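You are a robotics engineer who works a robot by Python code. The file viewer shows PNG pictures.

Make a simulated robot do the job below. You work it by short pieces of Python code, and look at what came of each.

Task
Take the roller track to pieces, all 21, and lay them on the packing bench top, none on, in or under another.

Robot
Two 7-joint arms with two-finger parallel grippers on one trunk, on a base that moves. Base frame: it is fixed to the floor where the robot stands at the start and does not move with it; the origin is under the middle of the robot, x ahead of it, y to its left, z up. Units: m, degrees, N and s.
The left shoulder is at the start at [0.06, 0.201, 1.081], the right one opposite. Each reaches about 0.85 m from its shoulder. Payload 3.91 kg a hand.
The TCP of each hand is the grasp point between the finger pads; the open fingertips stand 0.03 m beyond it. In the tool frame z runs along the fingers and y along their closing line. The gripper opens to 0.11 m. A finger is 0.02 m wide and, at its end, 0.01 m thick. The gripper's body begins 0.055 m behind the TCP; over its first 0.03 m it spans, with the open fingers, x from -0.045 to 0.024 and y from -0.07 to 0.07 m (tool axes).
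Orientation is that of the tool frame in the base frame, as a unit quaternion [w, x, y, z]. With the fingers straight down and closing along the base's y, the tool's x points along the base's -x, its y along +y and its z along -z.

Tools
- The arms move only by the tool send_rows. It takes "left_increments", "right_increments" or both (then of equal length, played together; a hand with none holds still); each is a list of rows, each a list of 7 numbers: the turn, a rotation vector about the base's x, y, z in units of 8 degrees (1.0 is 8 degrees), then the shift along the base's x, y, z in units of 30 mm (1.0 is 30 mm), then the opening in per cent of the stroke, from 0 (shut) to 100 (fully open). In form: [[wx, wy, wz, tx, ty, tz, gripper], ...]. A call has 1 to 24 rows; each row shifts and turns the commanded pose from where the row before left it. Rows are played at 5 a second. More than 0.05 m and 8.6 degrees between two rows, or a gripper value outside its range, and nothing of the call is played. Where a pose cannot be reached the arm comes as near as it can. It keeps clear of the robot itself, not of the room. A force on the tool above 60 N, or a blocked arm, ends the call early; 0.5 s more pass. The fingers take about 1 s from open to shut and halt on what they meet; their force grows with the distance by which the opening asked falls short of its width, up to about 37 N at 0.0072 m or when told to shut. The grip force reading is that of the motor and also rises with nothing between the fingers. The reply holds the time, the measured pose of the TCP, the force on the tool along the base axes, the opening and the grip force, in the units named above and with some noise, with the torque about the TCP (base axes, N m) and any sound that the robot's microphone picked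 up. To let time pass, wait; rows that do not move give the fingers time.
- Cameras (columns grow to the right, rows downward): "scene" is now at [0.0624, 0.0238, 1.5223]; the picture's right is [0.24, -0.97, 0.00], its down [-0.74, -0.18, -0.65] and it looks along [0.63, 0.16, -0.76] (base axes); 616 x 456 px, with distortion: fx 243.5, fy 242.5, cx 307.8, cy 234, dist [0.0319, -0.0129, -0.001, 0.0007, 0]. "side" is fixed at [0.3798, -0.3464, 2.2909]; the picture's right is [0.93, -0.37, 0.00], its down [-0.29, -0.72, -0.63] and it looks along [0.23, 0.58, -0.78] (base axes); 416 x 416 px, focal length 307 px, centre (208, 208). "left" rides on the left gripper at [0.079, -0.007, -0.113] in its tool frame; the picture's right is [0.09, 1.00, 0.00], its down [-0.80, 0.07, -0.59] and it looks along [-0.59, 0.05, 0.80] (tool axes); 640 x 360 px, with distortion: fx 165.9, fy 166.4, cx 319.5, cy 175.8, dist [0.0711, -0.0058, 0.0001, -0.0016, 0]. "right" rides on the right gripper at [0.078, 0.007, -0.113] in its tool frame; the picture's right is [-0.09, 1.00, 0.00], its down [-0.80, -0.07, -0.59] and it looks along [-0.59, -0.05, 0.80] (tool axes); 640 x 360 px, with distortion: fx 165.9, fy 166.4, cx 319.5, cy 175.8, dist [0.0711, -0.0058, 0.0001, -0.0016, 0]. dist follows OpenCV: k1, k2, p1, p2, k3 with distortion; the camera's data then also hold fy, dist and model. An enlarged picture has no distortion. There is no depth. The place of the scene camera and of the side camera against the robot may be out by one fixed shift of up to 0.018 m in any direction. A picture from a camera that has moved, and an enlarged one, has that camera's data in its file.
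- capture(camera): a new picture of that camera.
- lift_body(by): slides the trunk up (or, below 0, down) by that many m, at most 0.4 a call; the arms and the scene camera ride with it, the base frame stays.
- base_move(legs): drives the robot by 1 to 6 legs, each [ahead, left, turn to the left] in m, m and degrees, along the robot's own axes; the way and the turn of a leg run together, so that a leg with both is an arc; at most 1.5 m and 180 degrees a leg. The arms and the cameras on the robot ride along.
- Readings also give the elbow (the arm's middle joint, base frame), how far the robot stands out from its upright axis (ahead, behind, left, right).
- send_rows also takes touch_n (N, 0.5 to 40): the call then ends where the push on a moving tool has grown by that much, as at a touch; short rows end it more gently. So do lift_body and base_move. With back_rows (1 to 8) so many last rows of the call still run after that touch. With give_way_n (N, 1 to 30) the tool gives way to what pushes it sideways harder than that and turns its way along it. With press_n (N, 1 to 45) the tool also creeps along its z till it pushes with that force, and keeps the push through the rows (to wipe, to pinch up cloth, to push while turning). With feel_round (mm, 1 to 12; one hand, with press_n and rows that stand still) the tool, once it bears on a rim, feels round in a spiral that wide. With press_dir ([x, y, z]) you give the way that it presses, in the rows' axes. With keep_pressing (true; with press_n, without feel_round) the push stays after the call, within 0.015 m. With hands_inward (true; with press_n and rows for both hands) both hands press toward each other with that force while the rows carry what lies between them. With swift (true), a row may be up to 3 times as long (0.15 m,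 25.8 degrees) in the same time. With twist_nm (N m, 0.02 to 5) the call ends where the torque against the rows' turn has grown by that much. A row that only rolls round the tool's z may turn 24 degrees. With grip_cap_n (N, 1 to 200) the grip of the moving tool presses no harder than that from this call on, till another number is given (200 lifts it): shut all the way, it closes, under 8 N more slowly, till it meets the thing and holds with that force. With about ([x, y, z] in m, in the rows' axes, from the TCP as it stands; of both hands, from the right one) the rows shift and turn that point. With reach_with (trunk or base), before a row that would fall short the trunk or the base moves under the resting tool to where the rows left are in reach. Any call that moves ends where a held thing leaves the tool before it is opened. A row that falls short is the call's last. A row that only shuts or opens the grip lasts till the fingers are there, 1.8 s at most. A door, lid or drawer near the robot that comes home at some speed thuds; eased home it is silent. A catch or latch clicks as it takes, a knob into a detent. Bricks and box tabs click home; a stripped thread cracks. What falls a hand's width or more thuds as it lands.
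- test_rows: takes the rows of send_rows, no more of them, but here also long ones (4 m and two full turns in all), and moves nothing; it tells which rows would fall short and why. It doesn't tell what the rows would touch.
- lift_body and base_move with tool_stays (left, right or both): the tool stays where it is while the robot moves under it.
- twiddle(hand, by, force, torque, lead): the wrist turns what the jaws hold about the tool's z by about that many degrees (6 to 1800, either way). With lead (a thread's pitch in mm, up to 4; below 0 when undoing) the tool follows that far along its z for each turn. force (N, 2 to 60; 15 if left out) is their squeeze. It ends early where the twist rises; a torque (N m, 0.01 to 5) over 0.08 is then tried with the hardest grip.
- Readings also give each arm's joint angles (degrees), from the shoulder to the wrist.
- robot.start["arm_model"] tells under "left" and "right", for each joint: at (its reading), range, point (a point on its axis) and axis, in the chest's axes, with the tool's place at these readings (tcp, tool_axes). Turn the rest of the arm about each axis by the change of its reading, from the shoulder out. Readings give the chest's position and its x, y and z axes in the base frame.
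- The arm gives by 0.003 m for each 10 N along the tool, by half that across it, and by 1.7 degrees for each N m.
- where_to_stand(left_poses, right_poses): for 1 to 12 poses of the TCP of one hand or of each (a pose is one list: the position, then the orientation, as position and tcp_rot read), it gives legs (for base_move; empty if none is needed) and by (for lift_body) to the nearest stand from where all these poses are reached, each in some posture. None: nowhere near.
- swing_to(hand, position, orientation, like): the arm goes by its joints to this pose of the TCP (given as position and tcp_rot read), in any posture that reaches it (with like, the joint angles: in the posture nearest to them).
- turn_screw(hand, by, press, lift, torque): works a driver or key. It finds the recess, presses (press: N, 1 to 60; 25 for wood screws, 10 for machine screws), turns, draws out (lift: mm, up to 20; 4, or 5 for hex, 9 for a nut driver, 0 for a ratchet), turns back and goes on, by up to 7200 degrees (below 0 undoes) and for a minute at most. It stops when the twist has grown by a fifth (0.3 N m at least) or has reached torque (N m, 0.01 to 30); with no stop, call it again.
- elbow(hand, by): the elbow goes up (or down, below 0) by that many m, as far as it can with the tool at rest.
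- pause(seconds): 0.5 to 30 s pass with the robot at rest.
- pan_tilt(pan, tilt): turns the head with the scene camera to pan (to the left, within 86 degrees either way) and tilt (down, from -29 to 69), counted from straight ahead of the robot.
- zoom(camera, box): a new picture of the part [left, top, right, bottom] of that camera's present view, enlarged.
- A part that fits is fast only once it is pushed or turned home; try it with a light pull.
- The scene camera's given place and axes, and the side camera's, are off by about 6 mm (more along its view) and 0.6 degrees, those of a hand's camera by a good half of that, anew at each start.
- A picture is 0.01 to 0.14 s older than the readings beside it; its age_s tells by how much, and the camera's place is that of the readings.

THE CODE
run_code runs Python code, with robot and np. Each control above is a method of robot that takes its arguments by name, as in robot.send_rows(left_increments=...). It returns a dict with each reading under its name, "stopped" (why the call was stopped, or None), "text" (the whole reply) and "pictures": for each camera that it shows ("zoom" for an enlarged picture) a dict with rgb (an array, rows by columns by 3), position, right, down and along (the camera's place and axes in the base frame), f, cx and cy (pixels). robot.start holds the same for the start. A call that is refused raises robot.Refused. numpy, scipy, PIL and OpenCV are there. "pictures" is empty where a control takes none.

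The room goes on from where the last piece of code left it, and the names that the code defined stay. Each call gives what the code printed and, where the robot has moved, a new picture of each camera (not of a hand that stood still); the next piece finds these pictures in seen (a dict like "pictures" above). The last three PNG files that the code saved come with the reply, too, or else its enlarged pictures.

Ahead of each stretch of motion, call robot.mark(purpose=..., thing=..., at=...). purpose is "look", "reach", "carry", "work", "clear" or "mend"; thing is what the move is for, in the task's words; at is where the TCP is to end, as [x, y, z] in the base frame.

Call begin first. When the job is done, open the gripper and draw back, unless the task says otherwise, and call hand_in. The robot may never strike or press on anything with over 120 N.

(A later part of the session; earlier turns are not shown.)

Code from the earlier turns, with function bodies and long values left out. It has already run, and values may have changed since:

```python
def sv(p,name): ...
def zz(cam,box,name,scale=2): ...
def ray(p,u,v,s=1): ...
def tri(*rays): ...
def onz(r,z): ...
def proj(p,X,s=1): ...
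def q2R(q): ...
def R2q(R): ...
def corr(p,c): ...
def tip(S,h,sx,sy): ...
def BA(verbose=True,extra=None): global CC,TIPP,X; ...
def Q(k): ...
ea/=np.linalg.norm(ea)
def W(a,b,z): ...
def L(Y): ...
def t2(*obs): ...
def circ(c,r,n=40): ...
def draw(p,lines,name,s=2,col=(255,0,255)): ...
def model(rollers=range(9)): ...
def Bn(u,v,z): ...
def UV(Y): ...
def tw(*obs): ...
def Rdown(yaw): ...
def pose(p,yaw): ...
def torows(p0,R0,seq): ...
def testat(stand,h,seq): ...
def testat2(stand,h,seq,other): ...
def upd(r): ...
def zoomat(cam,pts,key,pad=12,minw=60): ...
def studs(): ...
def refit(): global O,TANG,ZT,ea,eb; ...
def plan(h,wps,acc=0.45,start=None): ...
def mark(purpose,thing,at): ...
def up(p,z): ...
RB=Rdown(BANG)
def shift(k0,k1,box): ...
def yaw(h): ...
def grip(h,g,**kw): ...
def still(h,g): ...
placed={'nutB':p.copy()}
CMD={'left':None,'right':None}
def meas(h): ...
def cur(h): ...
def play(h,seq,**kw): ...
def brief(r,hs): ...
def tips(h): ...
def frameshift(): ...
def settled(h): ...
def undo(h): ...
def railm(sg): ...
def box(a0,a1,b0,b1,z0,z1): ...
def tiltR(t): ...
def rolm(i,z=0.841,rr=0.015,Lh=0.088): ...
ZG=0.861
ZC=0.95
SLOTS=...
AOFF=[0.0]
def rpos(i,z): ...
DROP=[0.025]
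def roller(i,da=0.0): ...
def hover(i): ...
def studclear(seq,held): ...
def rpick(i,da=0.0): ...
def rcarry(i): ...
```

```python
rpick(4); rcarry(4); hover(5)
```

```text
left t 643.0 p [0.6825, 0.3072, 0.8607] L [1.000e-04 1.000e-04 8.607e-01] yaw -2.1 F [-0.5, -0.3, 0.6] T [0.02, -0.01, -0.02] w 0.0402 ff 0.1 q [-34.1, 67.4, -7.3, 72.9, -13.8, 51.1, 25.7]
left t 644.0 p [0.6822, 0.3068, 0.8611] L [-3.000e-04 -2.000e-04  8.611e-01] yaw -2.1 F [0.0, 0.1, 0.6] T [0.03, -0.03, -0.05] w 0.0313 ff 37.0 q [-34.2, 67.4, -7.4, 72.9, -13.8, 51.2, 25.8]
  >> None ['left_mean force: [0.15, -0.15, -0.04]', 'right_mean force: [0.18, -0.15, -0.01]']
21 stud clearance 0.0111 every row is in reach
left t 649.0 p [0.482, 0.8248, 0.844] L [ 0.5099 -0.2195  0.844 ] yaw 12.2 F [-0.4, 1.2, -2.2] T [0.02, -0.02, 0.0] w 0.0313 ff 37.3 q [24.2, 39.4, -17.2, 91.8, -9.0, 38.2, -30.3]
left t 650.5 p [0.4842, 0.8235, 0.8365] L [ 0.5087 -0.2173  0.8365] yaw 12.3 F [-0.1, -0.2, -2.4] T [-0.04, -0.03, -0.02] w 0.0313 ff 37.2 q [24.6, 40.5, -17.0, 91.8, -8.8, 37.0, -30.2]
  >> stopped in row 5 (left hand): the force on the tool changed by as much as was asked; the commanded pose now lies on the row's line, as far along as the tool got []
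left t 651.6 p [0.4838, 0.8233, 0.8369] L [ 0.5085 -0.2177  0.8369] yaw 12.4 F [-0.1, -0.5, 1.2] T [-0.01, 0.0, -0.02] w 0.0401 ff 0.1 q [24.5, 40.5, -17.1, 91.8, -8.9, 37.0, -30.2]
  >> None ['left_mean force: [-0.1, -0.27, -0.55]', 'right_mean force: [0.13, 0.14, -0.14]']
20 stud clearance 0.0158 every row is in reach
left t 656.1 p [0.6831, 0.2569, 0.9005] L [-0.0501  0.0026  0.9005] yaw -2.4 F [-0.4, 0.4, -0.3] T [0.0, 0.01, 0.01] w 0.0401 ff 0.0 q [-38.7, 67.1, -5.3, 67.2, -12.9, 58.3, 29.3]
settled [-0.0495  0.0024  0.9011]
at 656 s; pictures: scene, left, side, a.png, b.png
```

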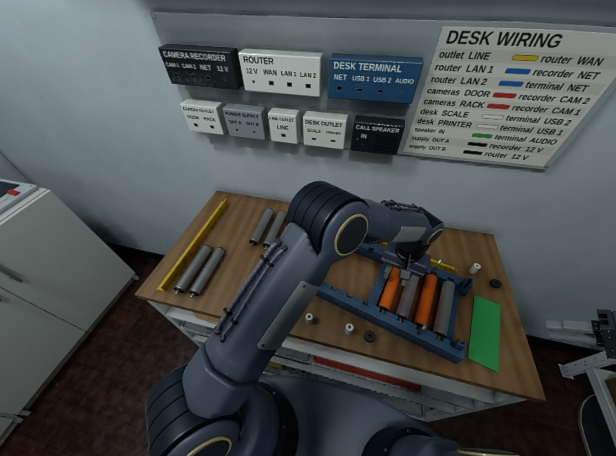

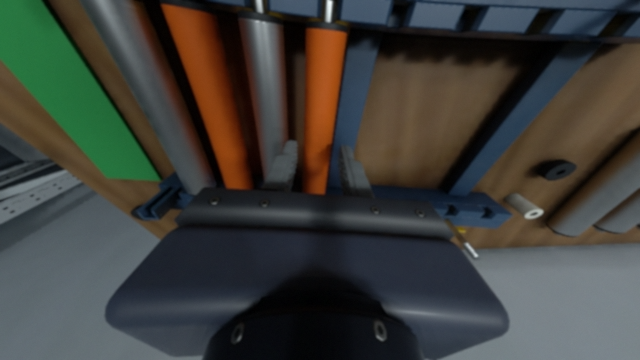

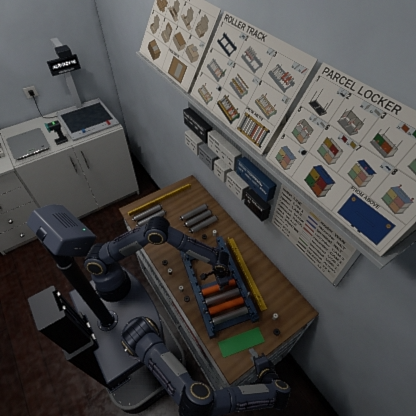

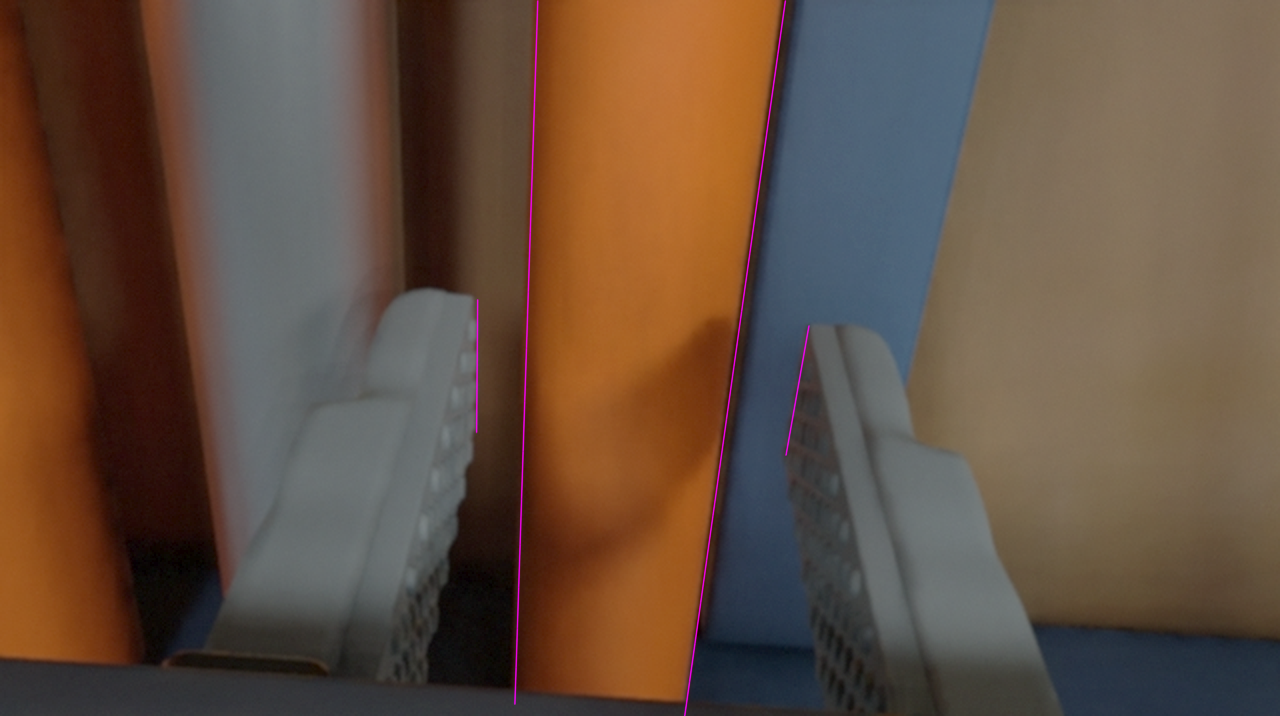

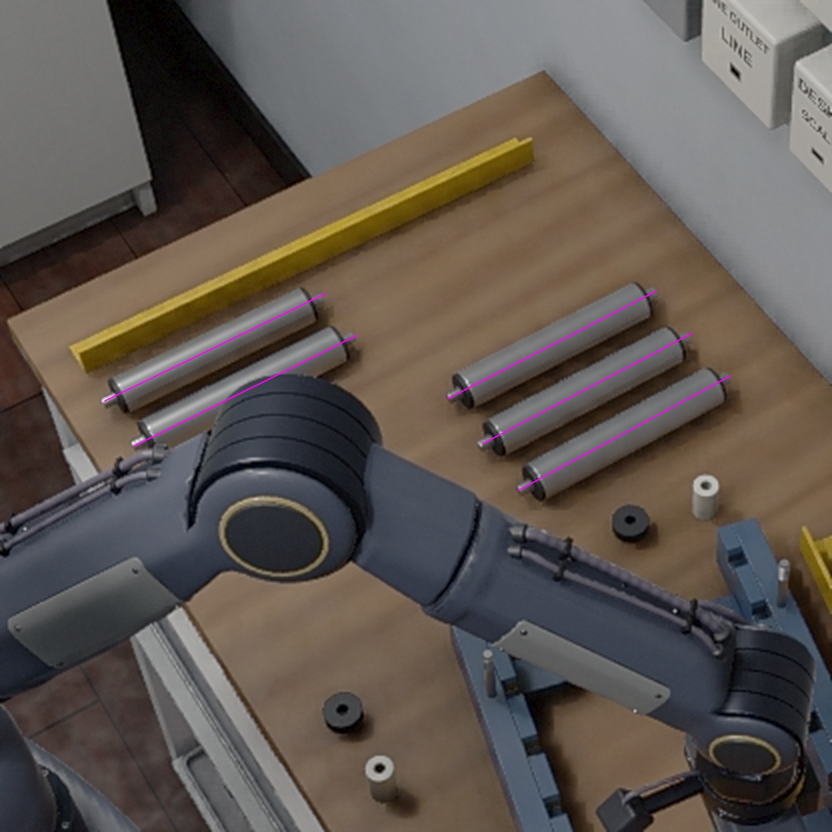

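```python
ZC=0.954
rpick(5); rcarry(5); hover(6)
```

```text
left t 657.2 p [0.6802, 0.2563, 0.8603] L [-5.080e-02 -3.000e-04  8.603e-01] yaw -2.4 F [-0.2, 0.4, -0.4] T [-0.02, -0.01, -0.01] w 0.0401 ff 0.0 q [-38.0, 71.0, -5.7, 67.7, -13.2, 53.8, 29.7]
left t 658.0 p [0.68, 0.2568, 0.8604] L [-5.030e-02 -5.000e-04  8.604e-01] yaw -2.4 F [0.9, 1.8, 0.5] T [0.08, 0.33, -0.04] w 0.0312 ff 36.5 q [-38.0, 71.1, -5.7, 67.7, -13.2, 53.9, 29.8]
  >> None ['left_mean force: [0.06, 0.68, 0.15]', 'right_mean force: [0.12, 0.08, 0.01]']
21 stud clearance 0.0149 every row is in reach
left t 662.6 p [0.4964, 0.7692, 0.8417] L [ 0.4549 -0.2031  0.8417] yaw 12.2 F [-0.6, -0.3, -2.2] T [-0.01, -0.03, -0.02] w 0.0312 ff 36.7 q [17.9, 38.4, -17.2, 99.0, -11.2, 34.0, -22.3]
left t 664.1 p [0.4962, 0.7682, 0.836] L [ 0.4539 -0.2032  0.836 ] yaw 12.2 F [1.0, 0.4, -1.3] T [-0.01, 0.08, 0.02] w 0.0312 ff 37.1 q [18.1, 39.3, -17.1, 99.0, -11.2, 33.2, -22.2]
  >> stopped in row 5 (left hand): the force on the tool changed by as much as was asked; the commanded pose now lies on the row's line, as far along as the tool got []
left t 664.9 p [0.495, 0.7671, 0.8367] L [ 0.4527 -0.2044  0.8367] yaw 12.2 F [0.3, -1.0, 0.6] T [0.0, 0.03, 0.0] w 0.0402 ff 0.1 q [18.1, 39.2, -17.2, 99.0, -11.2, 33.3, -22.2]
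  >> None ['left_mean force: [0.25, 0.11, -0.72]', 'right_mean force: [0.24, -0.15, 0.07]']
20 stud clearance 0.0141 every row is in reach
left t 669.5 p [0.6774, 0.2086, 0.8999] L [-0.0986 -0.0013  0.8999] yaw -2.2 F [0.0, 0.4, -0.7] T [-0.03, 0.0, 0.01] w 0.0402 ff 0.0 q [-42.6, 71.1, -4.3, 61.8, -12.5, 60.7, 33.5]
settled [-0.0986 -0.0012  0.9   ]
at 669 s; pictures: scene, left, side, a.png, b.png
```

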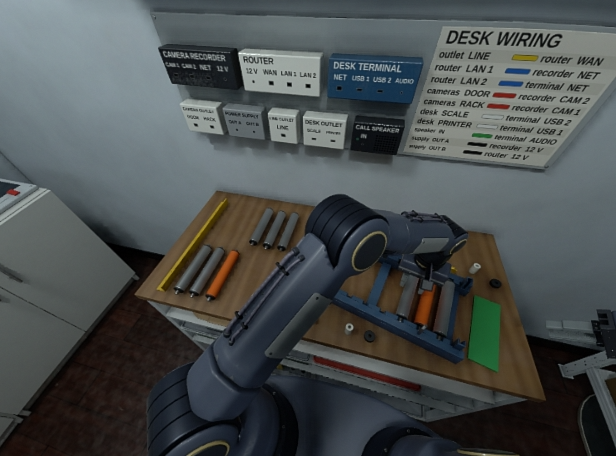

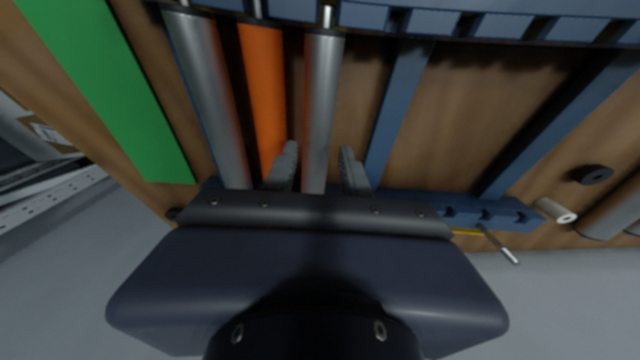

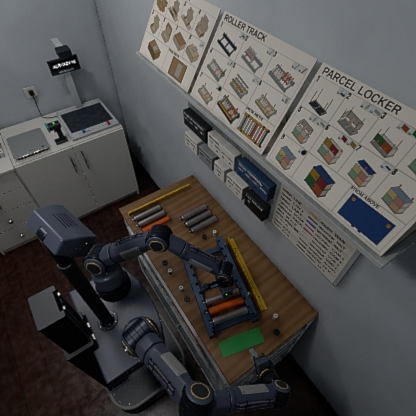

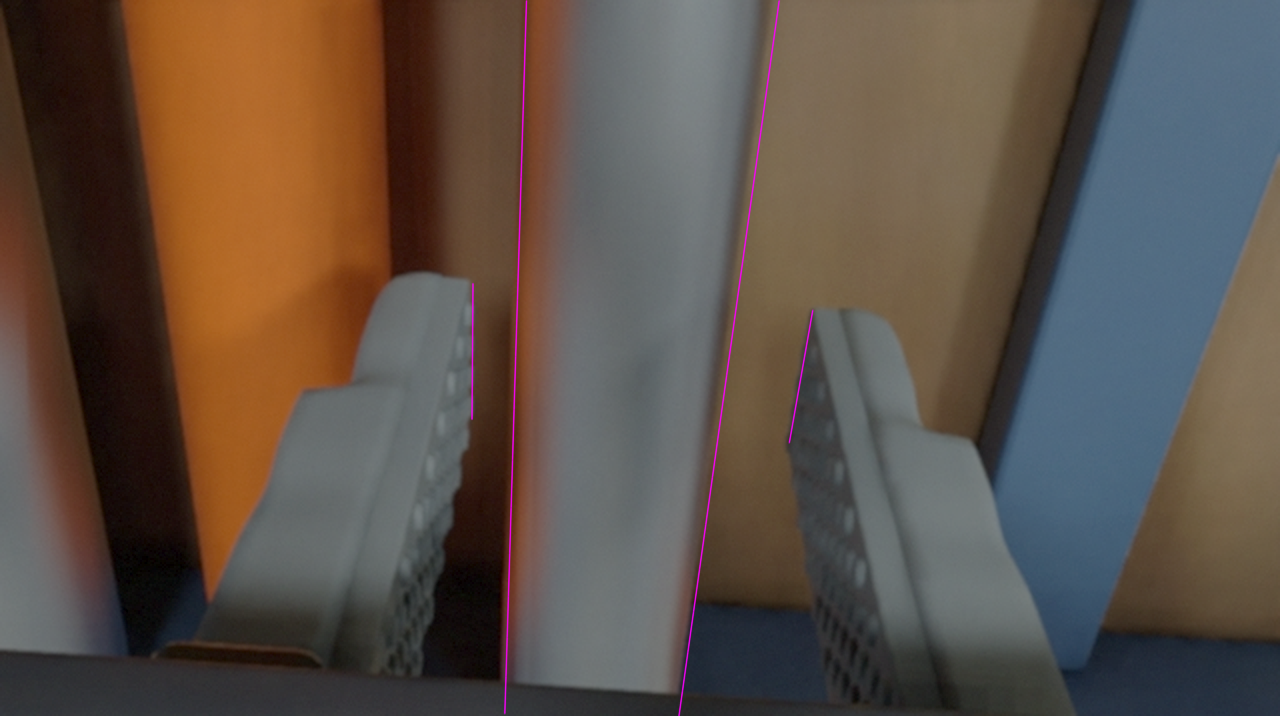

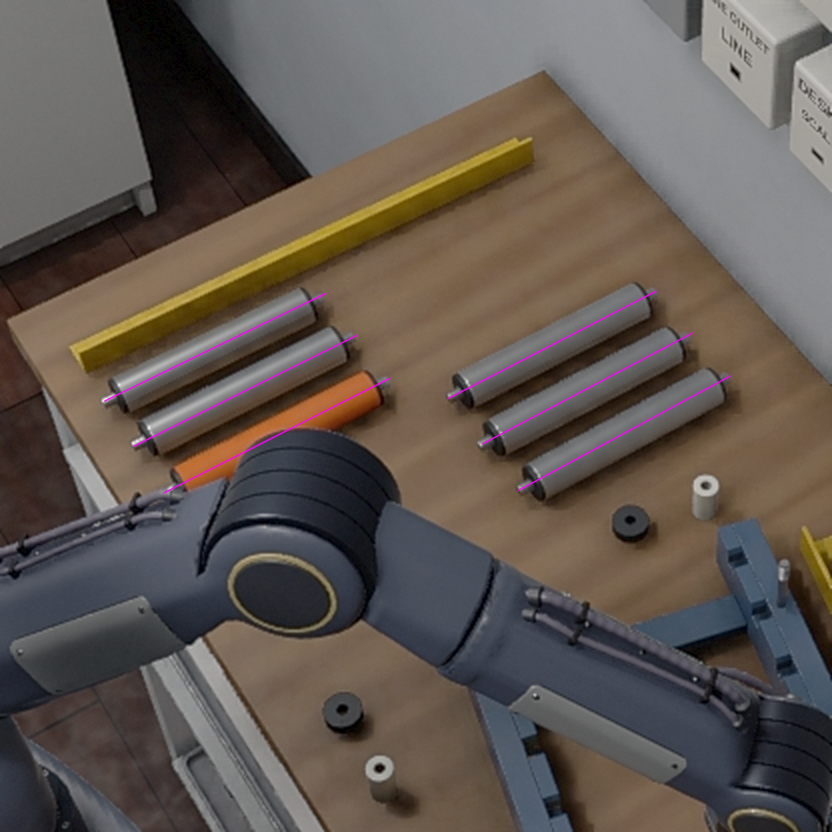

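```python
rpick(6,-0.0003); rcarry(6); hover(7)
```

```text
left t 670.7 p [0.6787, 0.2043, 0.8614] L [-1.028e-01  1.000e-04  8.614e-01] yaw -2.2 F [0.6, -0.6, -0.1] T [0.01, 0.03, 0.04] w 0.0402 ff 0.1 q [-41.9, 75.5, -4.6, 60.8, -12.7, 57.2, 33.7]
left t 671.4 p [0.6793, 0.2057, 0.8606] L [-1.014e-01  7.000e-04  8.606e-01] yaw -2.2 F [-0.4, 3.2, -0.1] T [0.05, 0.02, 0.0] w 0.0311 ff 37.3 q [-41.9, 75.6, -4.7, 60.8, -12.8, 57.4, 33.7]
  >> None ['left_mean force: [0.0, 1.88, 0.0]', 'right_mean force: [-0.02, 0.0, 0.16]']
21 stud clearance 0.0146 every row is in reach
left t 676.1 p [0.5058, 0.7146, 0.8416] L [ 0.4007 -0.1916  0.8416] yaw 11.9 F [0.7, 0.1, -1.6] T [0.01, 0.01, 0.01] w 0.0311 ff 36.7 q [10.5, 38.1, -17.8, 105.5, -14.7, 30.1, -12.1]
left t 677.6 p [0.5061, 0.7141, 0.8345] L [ 0.4002 -0.1913  0.8345] yaw 11.9 F [-0.2, -0.1, -0.8] T [-0.02, 0.05, -0.05] w 0.0311 ff 36.9 q [10.9, 39.2, -17.7, 105.1, -14.7, 29.4, -12.2]
  >> stopped in row 5 (left hand): the force on the tool changed by as much as was asked; the commanded pose now lies on the row's line, as far along as the tool got []
left t 678.3 p [0.5058, 0.7158, 0.8365] L [ 0.4019 -0.1917  0.8365] yaw 12.1 F [-0.2, 0.2, -0.5] T [-0.01, 0.01, 0.02] w 0.0401 ff 0.2 q [10.9, 39.3, -17.7, 104.9, -14.7, 29.5, -12.2]
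  >> None ['left_mean force: [-0.05, -0.17, -0.21]', 'right_mean force: [0.16, -0.16, 0.15]']
20 stud clearance 0.0133 every row is in reach
left t 682.8 p [0.6756, 0.1563, 0.9002] L [-0.1509 -0.0012  0.9002] yaw -1.8 F [-0.5, 0.2, -0.2] T [-0.01, 0.0, -0.01] w 0.0401 ff 0.1 q [-46.5, 76.8, -3.3, 52.2, -11.8, 65.6, 37.1]
settled [-1.518e-01 -1.000e-04  9.007e-01]
at 683 s; pictures: scene, left, side, a.png, b.png
```

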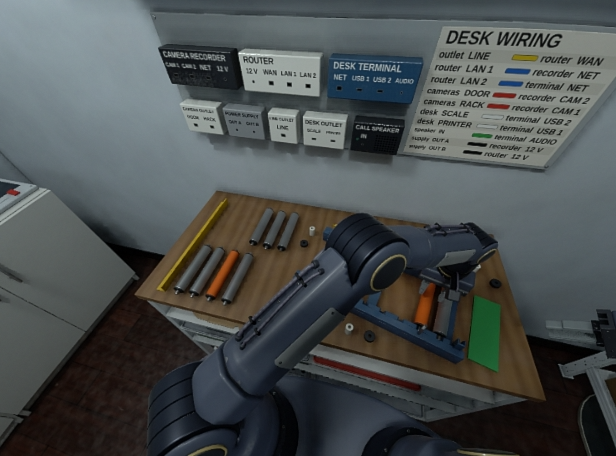

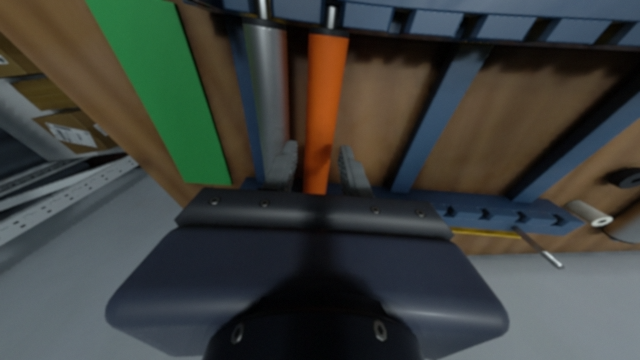

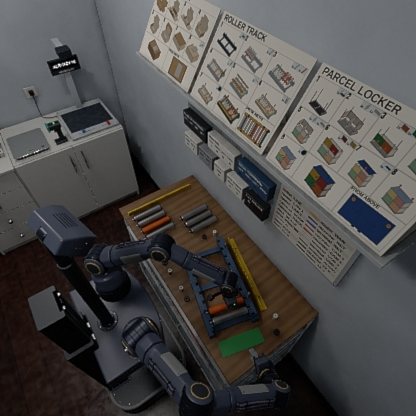

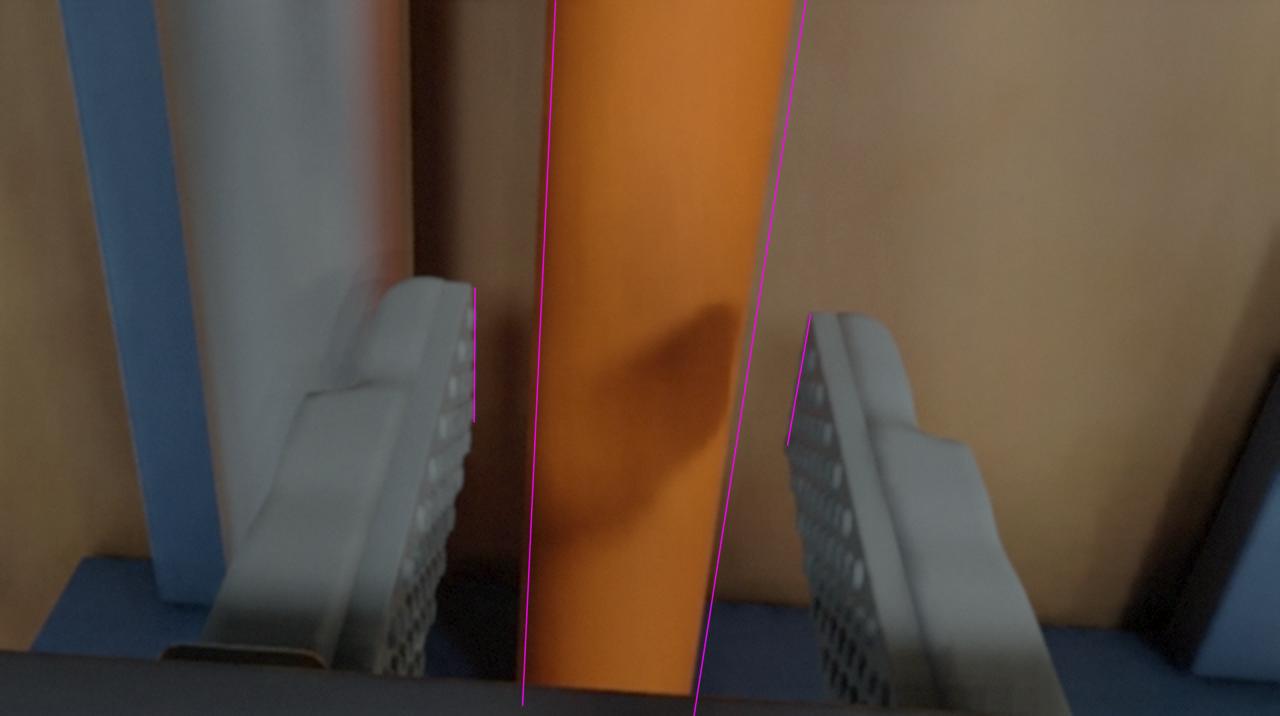

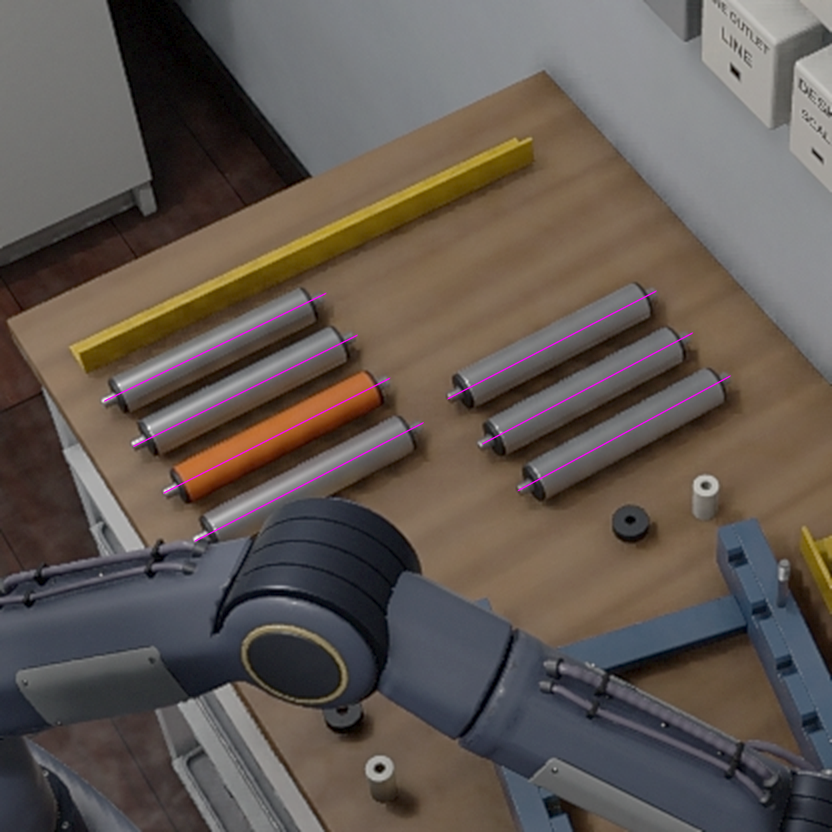

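```python
rpick(7,-0.0005); rcarry(7); hover(8)
```

```text
left t 684.0 p [0.6764, 0.1557, 0.8629] L [-1.515e-01 -3.000e-04  8.629e-01] yaw -1.8 F [0.5, 0.0, 0.4] T [-0.01, -0.03, -0.02] w 0.0401 ff 0.1 q [-45.6, 80.2, -3.6, 52.6, -12.0, 61.5, 37.1]
left t 684.8 p [0.6763, 0.1558, 0.863] L [-1.514e-01 -4.000e-04  8.630e-01] yaw -1.8 F [0.8, 1.1, -1.0] T [0.09, 0.02, -0.01] w 0.0315 ff 36.9 q [-45.6, 80.3, -3.6, 52.4, -12.0, 61.7, 37.1]
  >> None ['left_mean force: [0.07, 0.54, -0.22]', 'right_mean force: [0.03, 0.02, -0.12]']
20 stud clearance 0.0063 every row is in reach
left t 689.2 p [0.5169, 0.6574, 0.8431] L [ 0.3439 -0.1784  0.8431] yaw 12.0 F [0.2, -0.2, -2.5] T [-0.04, 0.02, -0.02] w 0.0315 ff 36.6 q [2.6, 38.6, -17.9, 110.2, -17.2, 27.5, -1.8]
left t 690.5 p [0.517, 0.6578, 0.8372] L [ 0.3443 -0.1783  0.8372] yaw 11.9 F [0.8, 0.4, -1.9] T [-0.02, 0.1, -0.01] w 0.0315 ff 36.7 q [3.1, 39.7, -17.8, 109.7, -17.1, 27.0, -1.9]
  >> stopped in row 4 (left hand): the force on the tool changed by as much as was asked; the commanded pose now lies on the row's line, as far along as the tool got []
left t 691.5 p [0.5172, 0.6582, 0.8374] L [ 0.3447 -0.1781  0.8374] yaw 12.2 F [-0.2, 0.2, -0.8] T [0.0, -0.03, 0.03] w 0.0403 ff 0.0 q [3.0, 39.8, -17.8, 109.5, -17.1, 27.2, -1.9]
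  >> None ['left_mean force: [0.2, -0.14, -0.14]', 'right_mean force: [0.0, -0.23, -0.32]']
20 stud clearance 0.0134 every row is in reach
left t 696.0 p [0.6729, 0.1055, 0.9021] L [-0.2018 -0.002   0.9021] yaw -2.2 F [0.1, 0.4, 0.5] T [-0.03, 0.0, -0.02] w 0.0403 ff 0.0 q [-49.8, 83.7, -2.5, 39.6, -11.0, 72.4, 39.3]
settled [-2.001e-01 -5.000e-04  9.033e-01]
at 696 s; pictures: scene, left, side, a.png, b.png
```

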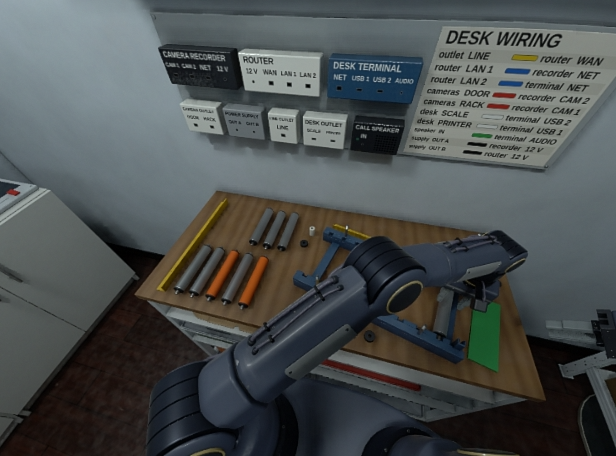

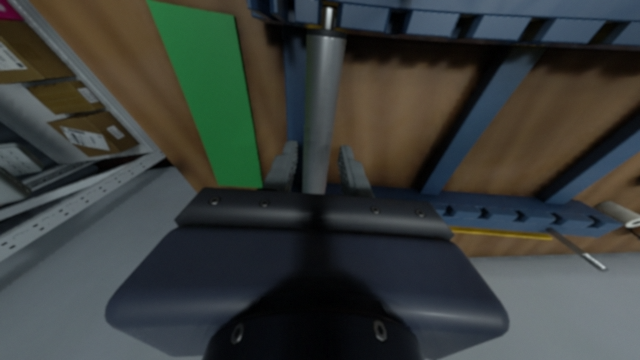

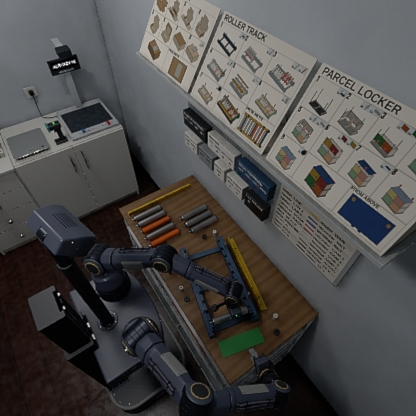

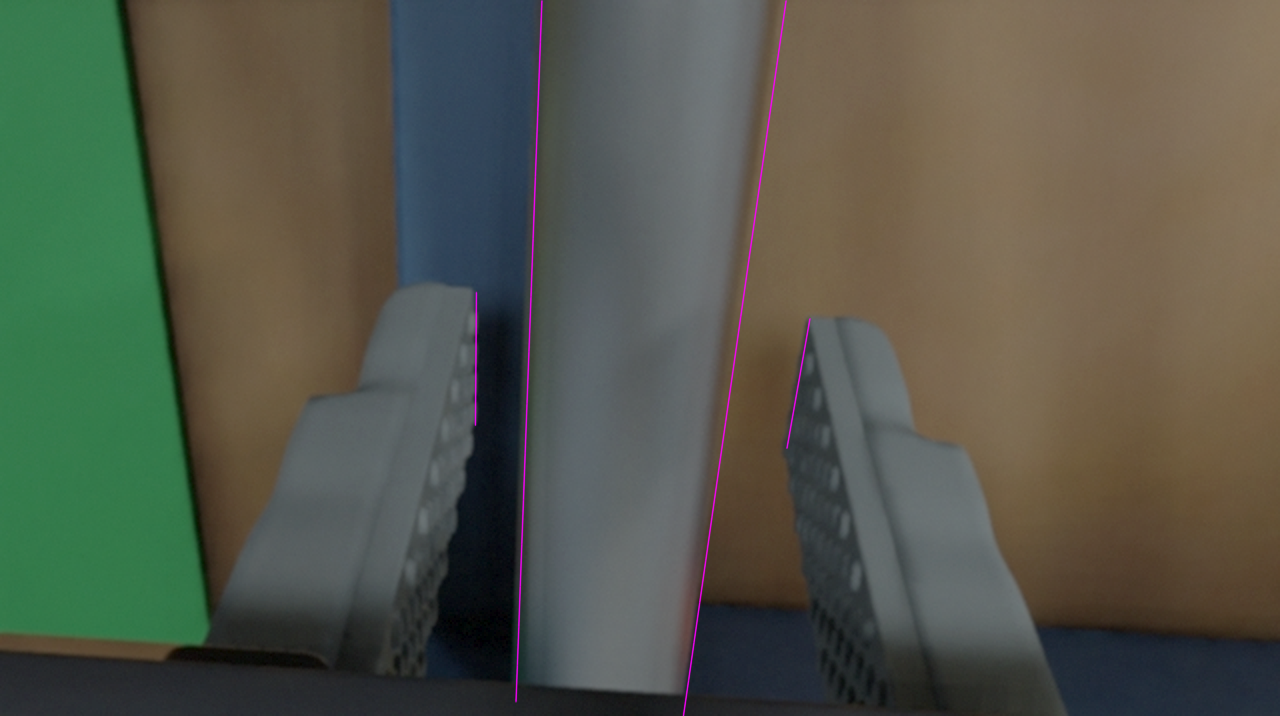

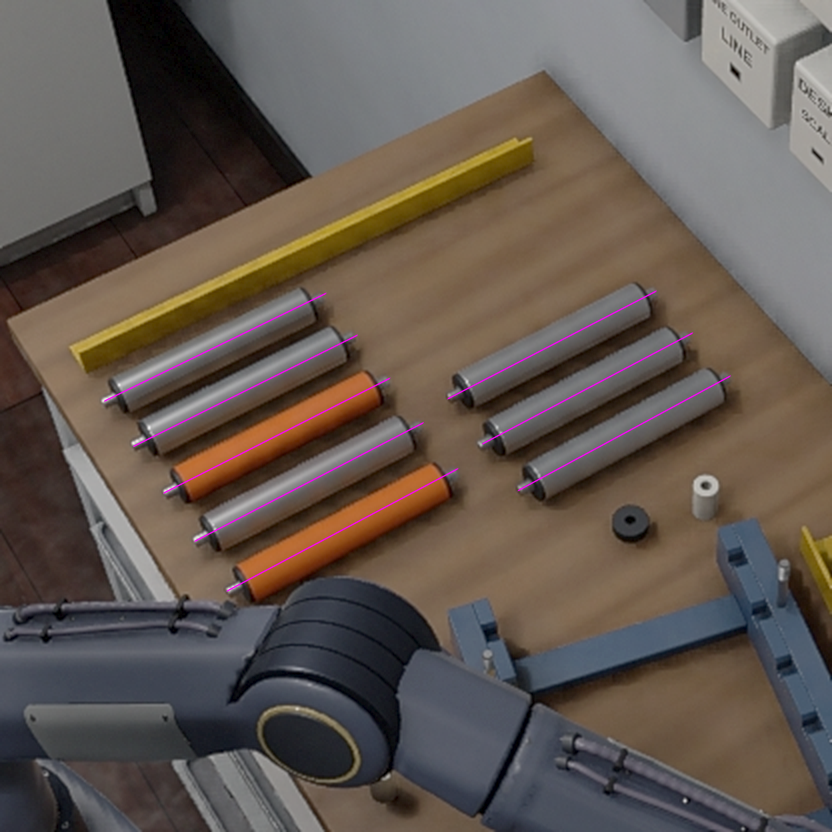

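```python
rpick(8,-0.0006); rcarry(8)
p,R=cur('left'); pe=Bn(0.76,0.07,1.08)
mark('clear','roller 9',pe)
seq=plan('left',[dict(p=up(p,0.90),v=0.15,r=0.005),dict(p=up(p,0.98),g=0.11,r=0.05),dict(p=pe)])
rows=torows(p,R,seq); print(len(rows),robot.test_rows(left_increments=rows)['text'])
r=upd(robot.send_rows(left_increments=rows,right_increments=[[0,0,0,0,0,0,100]]*len(rows))); brief(r,['left','right'])
q=zoomat('side',[Bn(0.55,0,0.8),Bn(1.16,0.54,0.8),Bn(0.55,0.54,0.8),Bn(1.16,0,0.8)],'dd',0); draw(q,[],'a.png',3)
q=zoomat('side',[Bn(0,0,0.8),Bn(0.7,0.54,0.8),Bn(0,0.54,0.8),Bn(0.7,0,0.8)],'dd',0); draw(q,[],'b.png',3)
q=zoomat('scene',[Bn(0,0,0.8),Bn(1.16,0.54,0.8),Bn(0,0.54,0.8),Bn(1.16,0,0.8)],'ss',0); draw(q,[],'c.png',2)
```

```text
left t 698.0 p [0.6739, 0.1086, 0.8604] L [-0.1986 -0.0011  0.8604] yaw -2.2 F [-0.5, -0.1, 0.7] T [0.0, 0.0, 0.0] w 0.0403 ff 0.0 q [-48.8, 87.5, -2.8, 39.5, -11.2, 68.4, 39.2]
left t 698.8 p [0.6738, 0.1082, 0.8605] L [-0.199  -0.0012  0.8605] yaw -2.2 F [0.3, 0.1, 0.8] T [0.0, 0.02, -0.04] w 0.0312 ff 36.8 q [-48.9, 87.6, -2.8, 39.3, -11.1, 68.7, 39.2]
  >> None ['left_mean force: [0.04, 0.04, -0.17]', 'right_mean force: [-0.37, -0.03, -0.24]']
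21 stud clearance 0.014 every row is in reach
left t 703.5 p [0.5317, 0.6091, 0.845] L [ 0.2962 -0.1618  0.845 ] yaw 12.2 F [0.6, 0.0, -2.7] T [0.0, 0.02, -0.04] w 0.0312 ff 36.6 q [-4.8, 40.5, -17.8, 111.7, -18.3, 27.1, 7.2]
left t 705.1 p [0.5301, 0.6094, 0.8351] L [ 0.2965 -0.1634  0.8351] yaw 12.1 F [-0.4, -0.3, -2.5] T [-0.03, 0.02, -0.01] w 0.0312 ff 37.0 q [-4.4, 42.0, -17.8, 111.6, -18.3, 25.8, 7.3]
  >> stopped in row 6 (left hand): the force on the tool changed by as much as was asked; the commanded pose now lies on the row's line, as far along as the tool got []
left t 705.9 p [0.53, 0.6094, 0.8355] L [ 0.2965 -0.1635  0.8355] yaw 12.2 F [-0.2, 0.7, 0.5] T [0.02, 0.05, -0.03] w 0.0406 ff 0.1 q [-4.5, 42.0, -17.9, 111.5, -18.3, 25.9, 7.3]
  >> None ['left_mean force: [-0.1, -0.03, -0.44]', 'right_mean force: [-0.04, -0.25, 0.1]']
9 every row is in reach
left t 708.7 p [0.4684, 0.608, 1.078] L [ 0.2928 -0.225   1.078 ] yaw 12.2 F [-0.3, 1.2, 0.0] T [-0.03, 0.01, 0.03] w 0.1093 ff 0.1 q [-17.6, 2.5, -16.2, 111.1, -21.1, 68.2, 9.2]
right t 708.7 p [0.6761, -0.1163, 0.9323] L [-0.4233  0.0095  0.9323] yaw -1.8 F [0.0, -0.1, 0.0] T [-0.02, -0.01, 0.01] w 0.11 ff 0.0 q [77.9, 49.9, 47.4, 69.6, -5.6, 82.2, -26.2]
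at 709 s; pictures: scene, right, left, side, a.png, b.png, c.png
```

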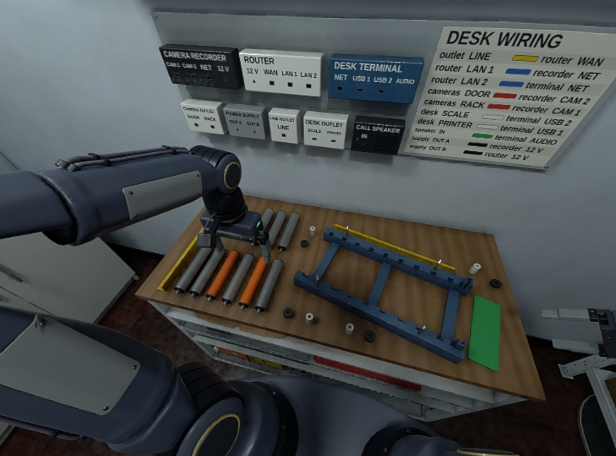

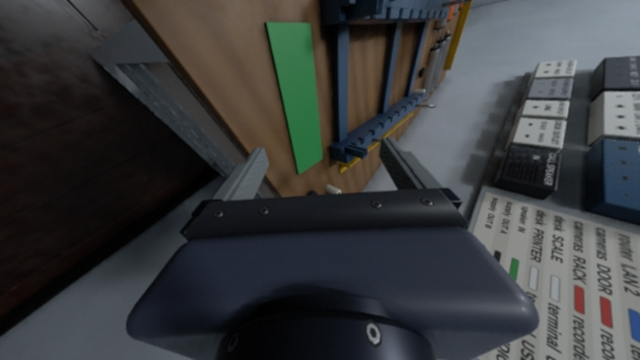

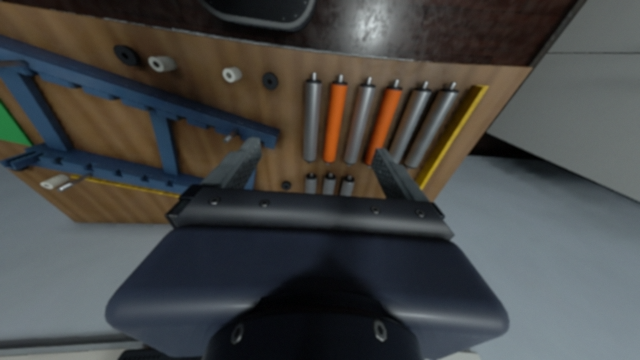

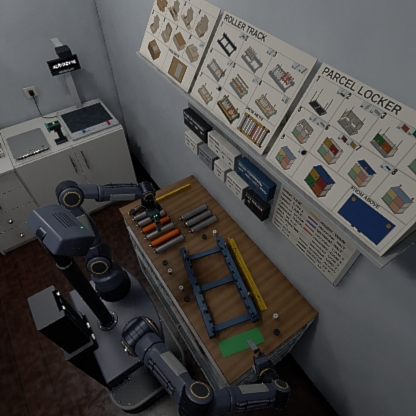

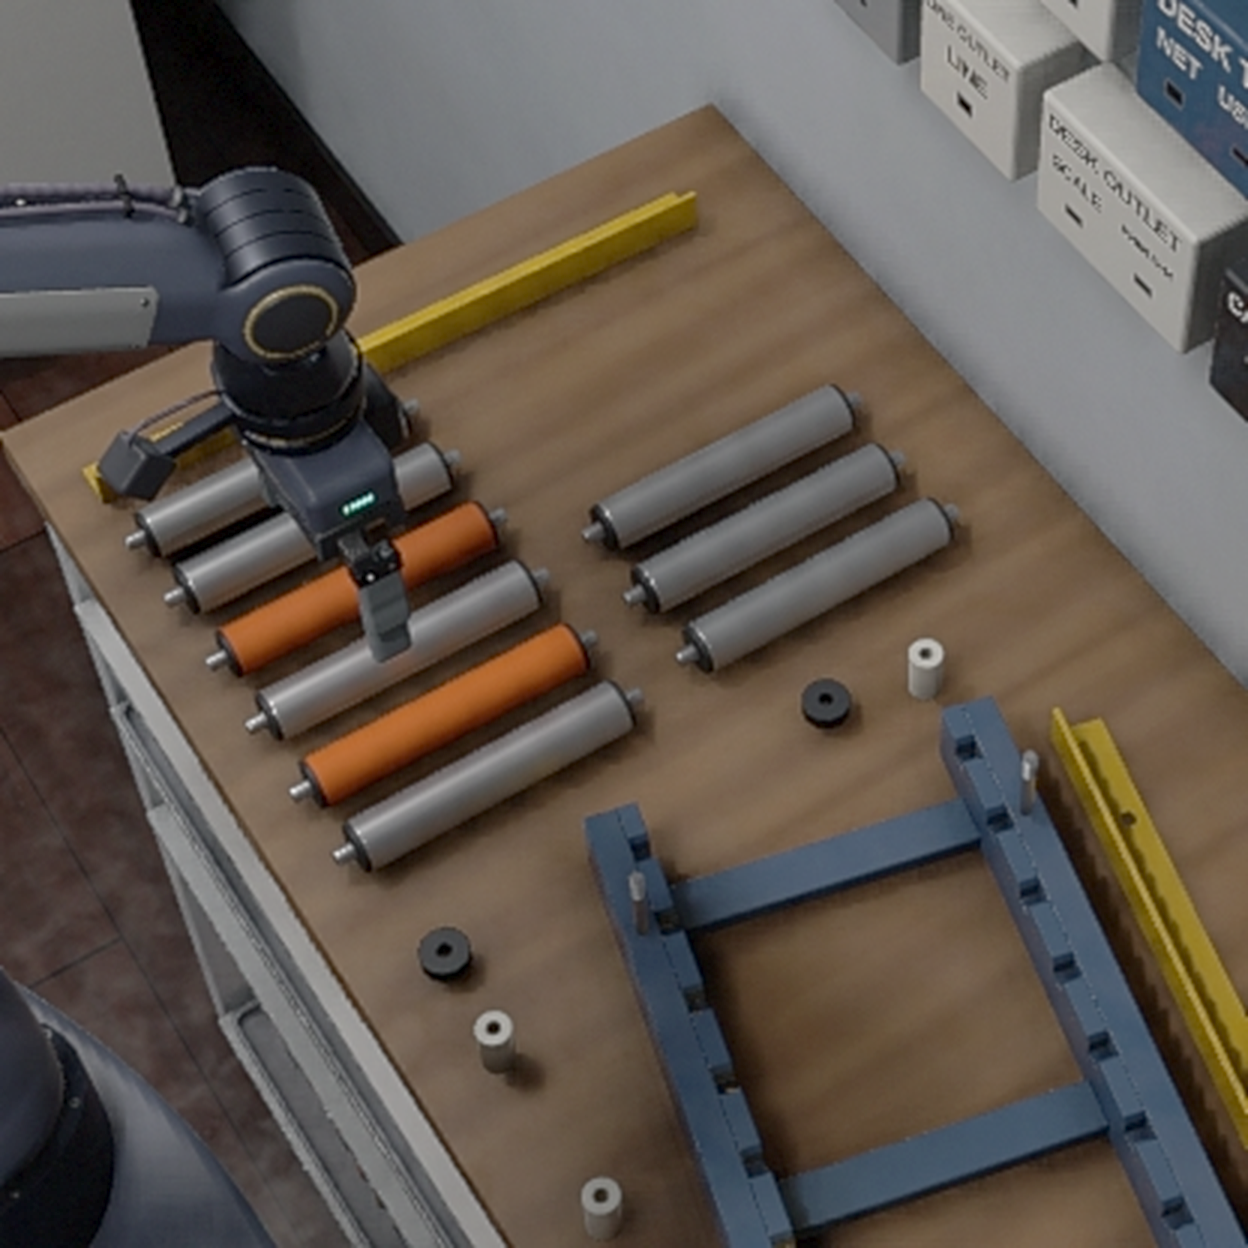

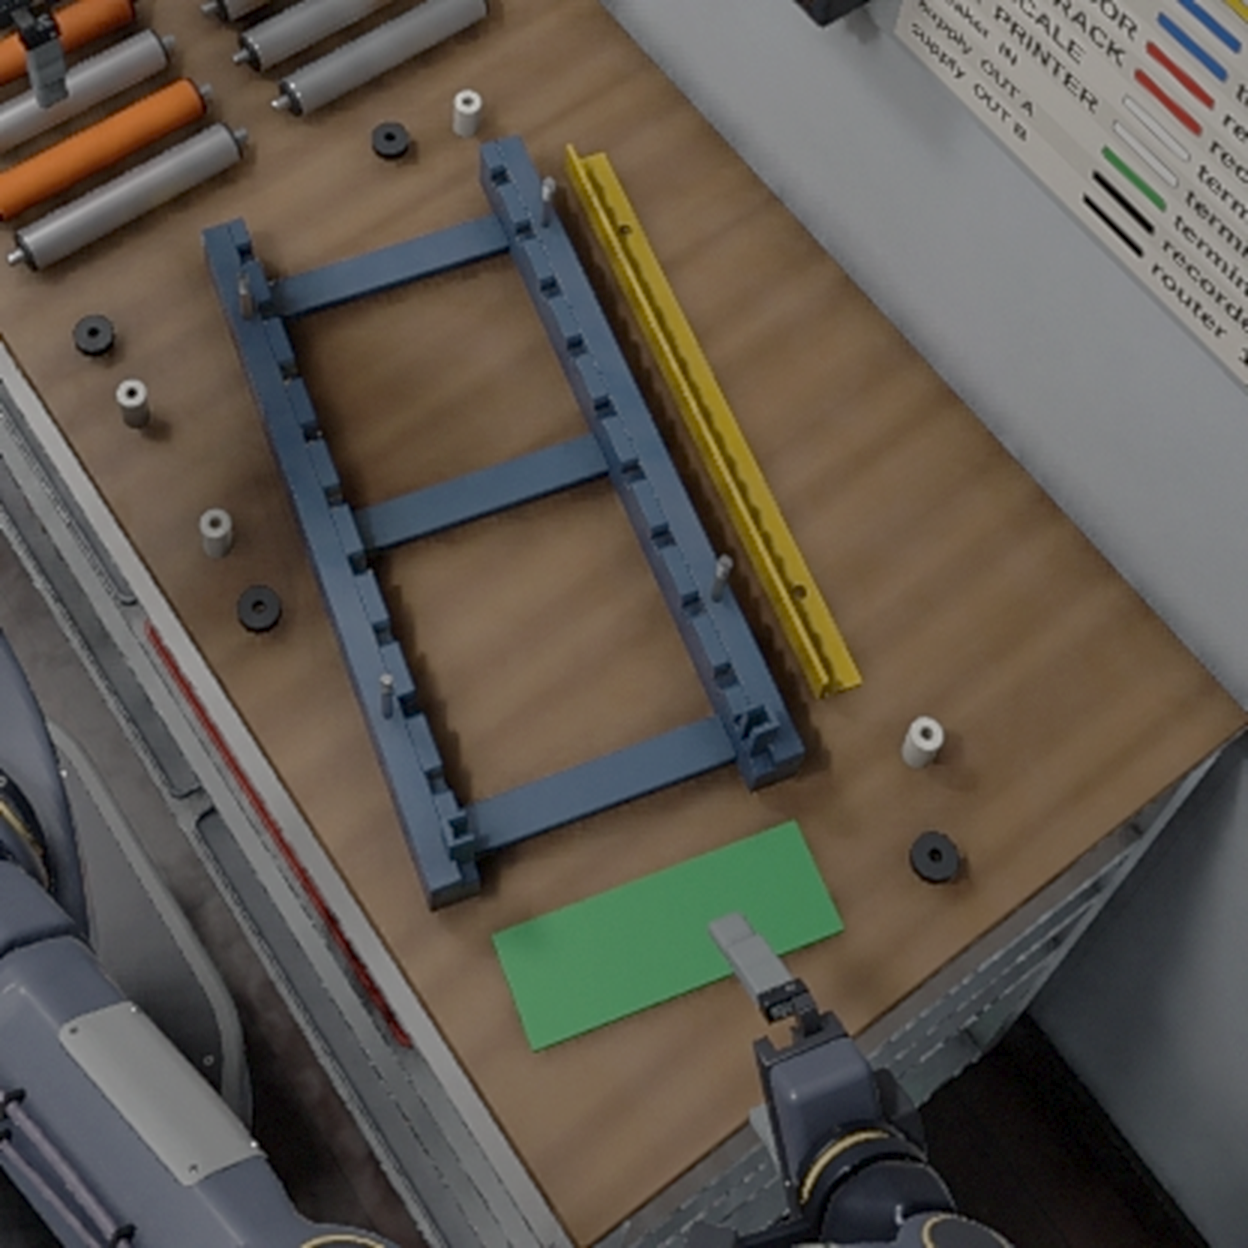

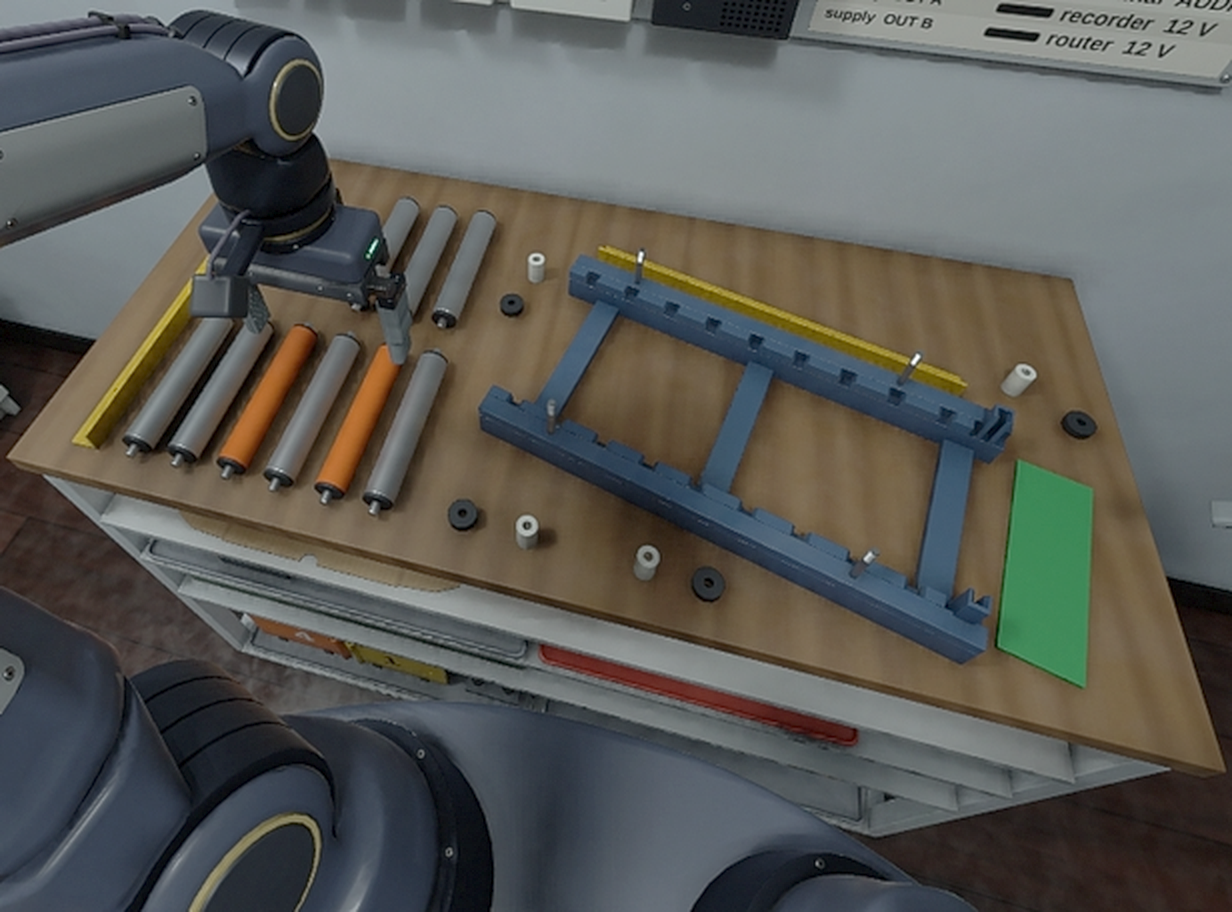

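Request:
hand_in()

```text
Handed in.
```

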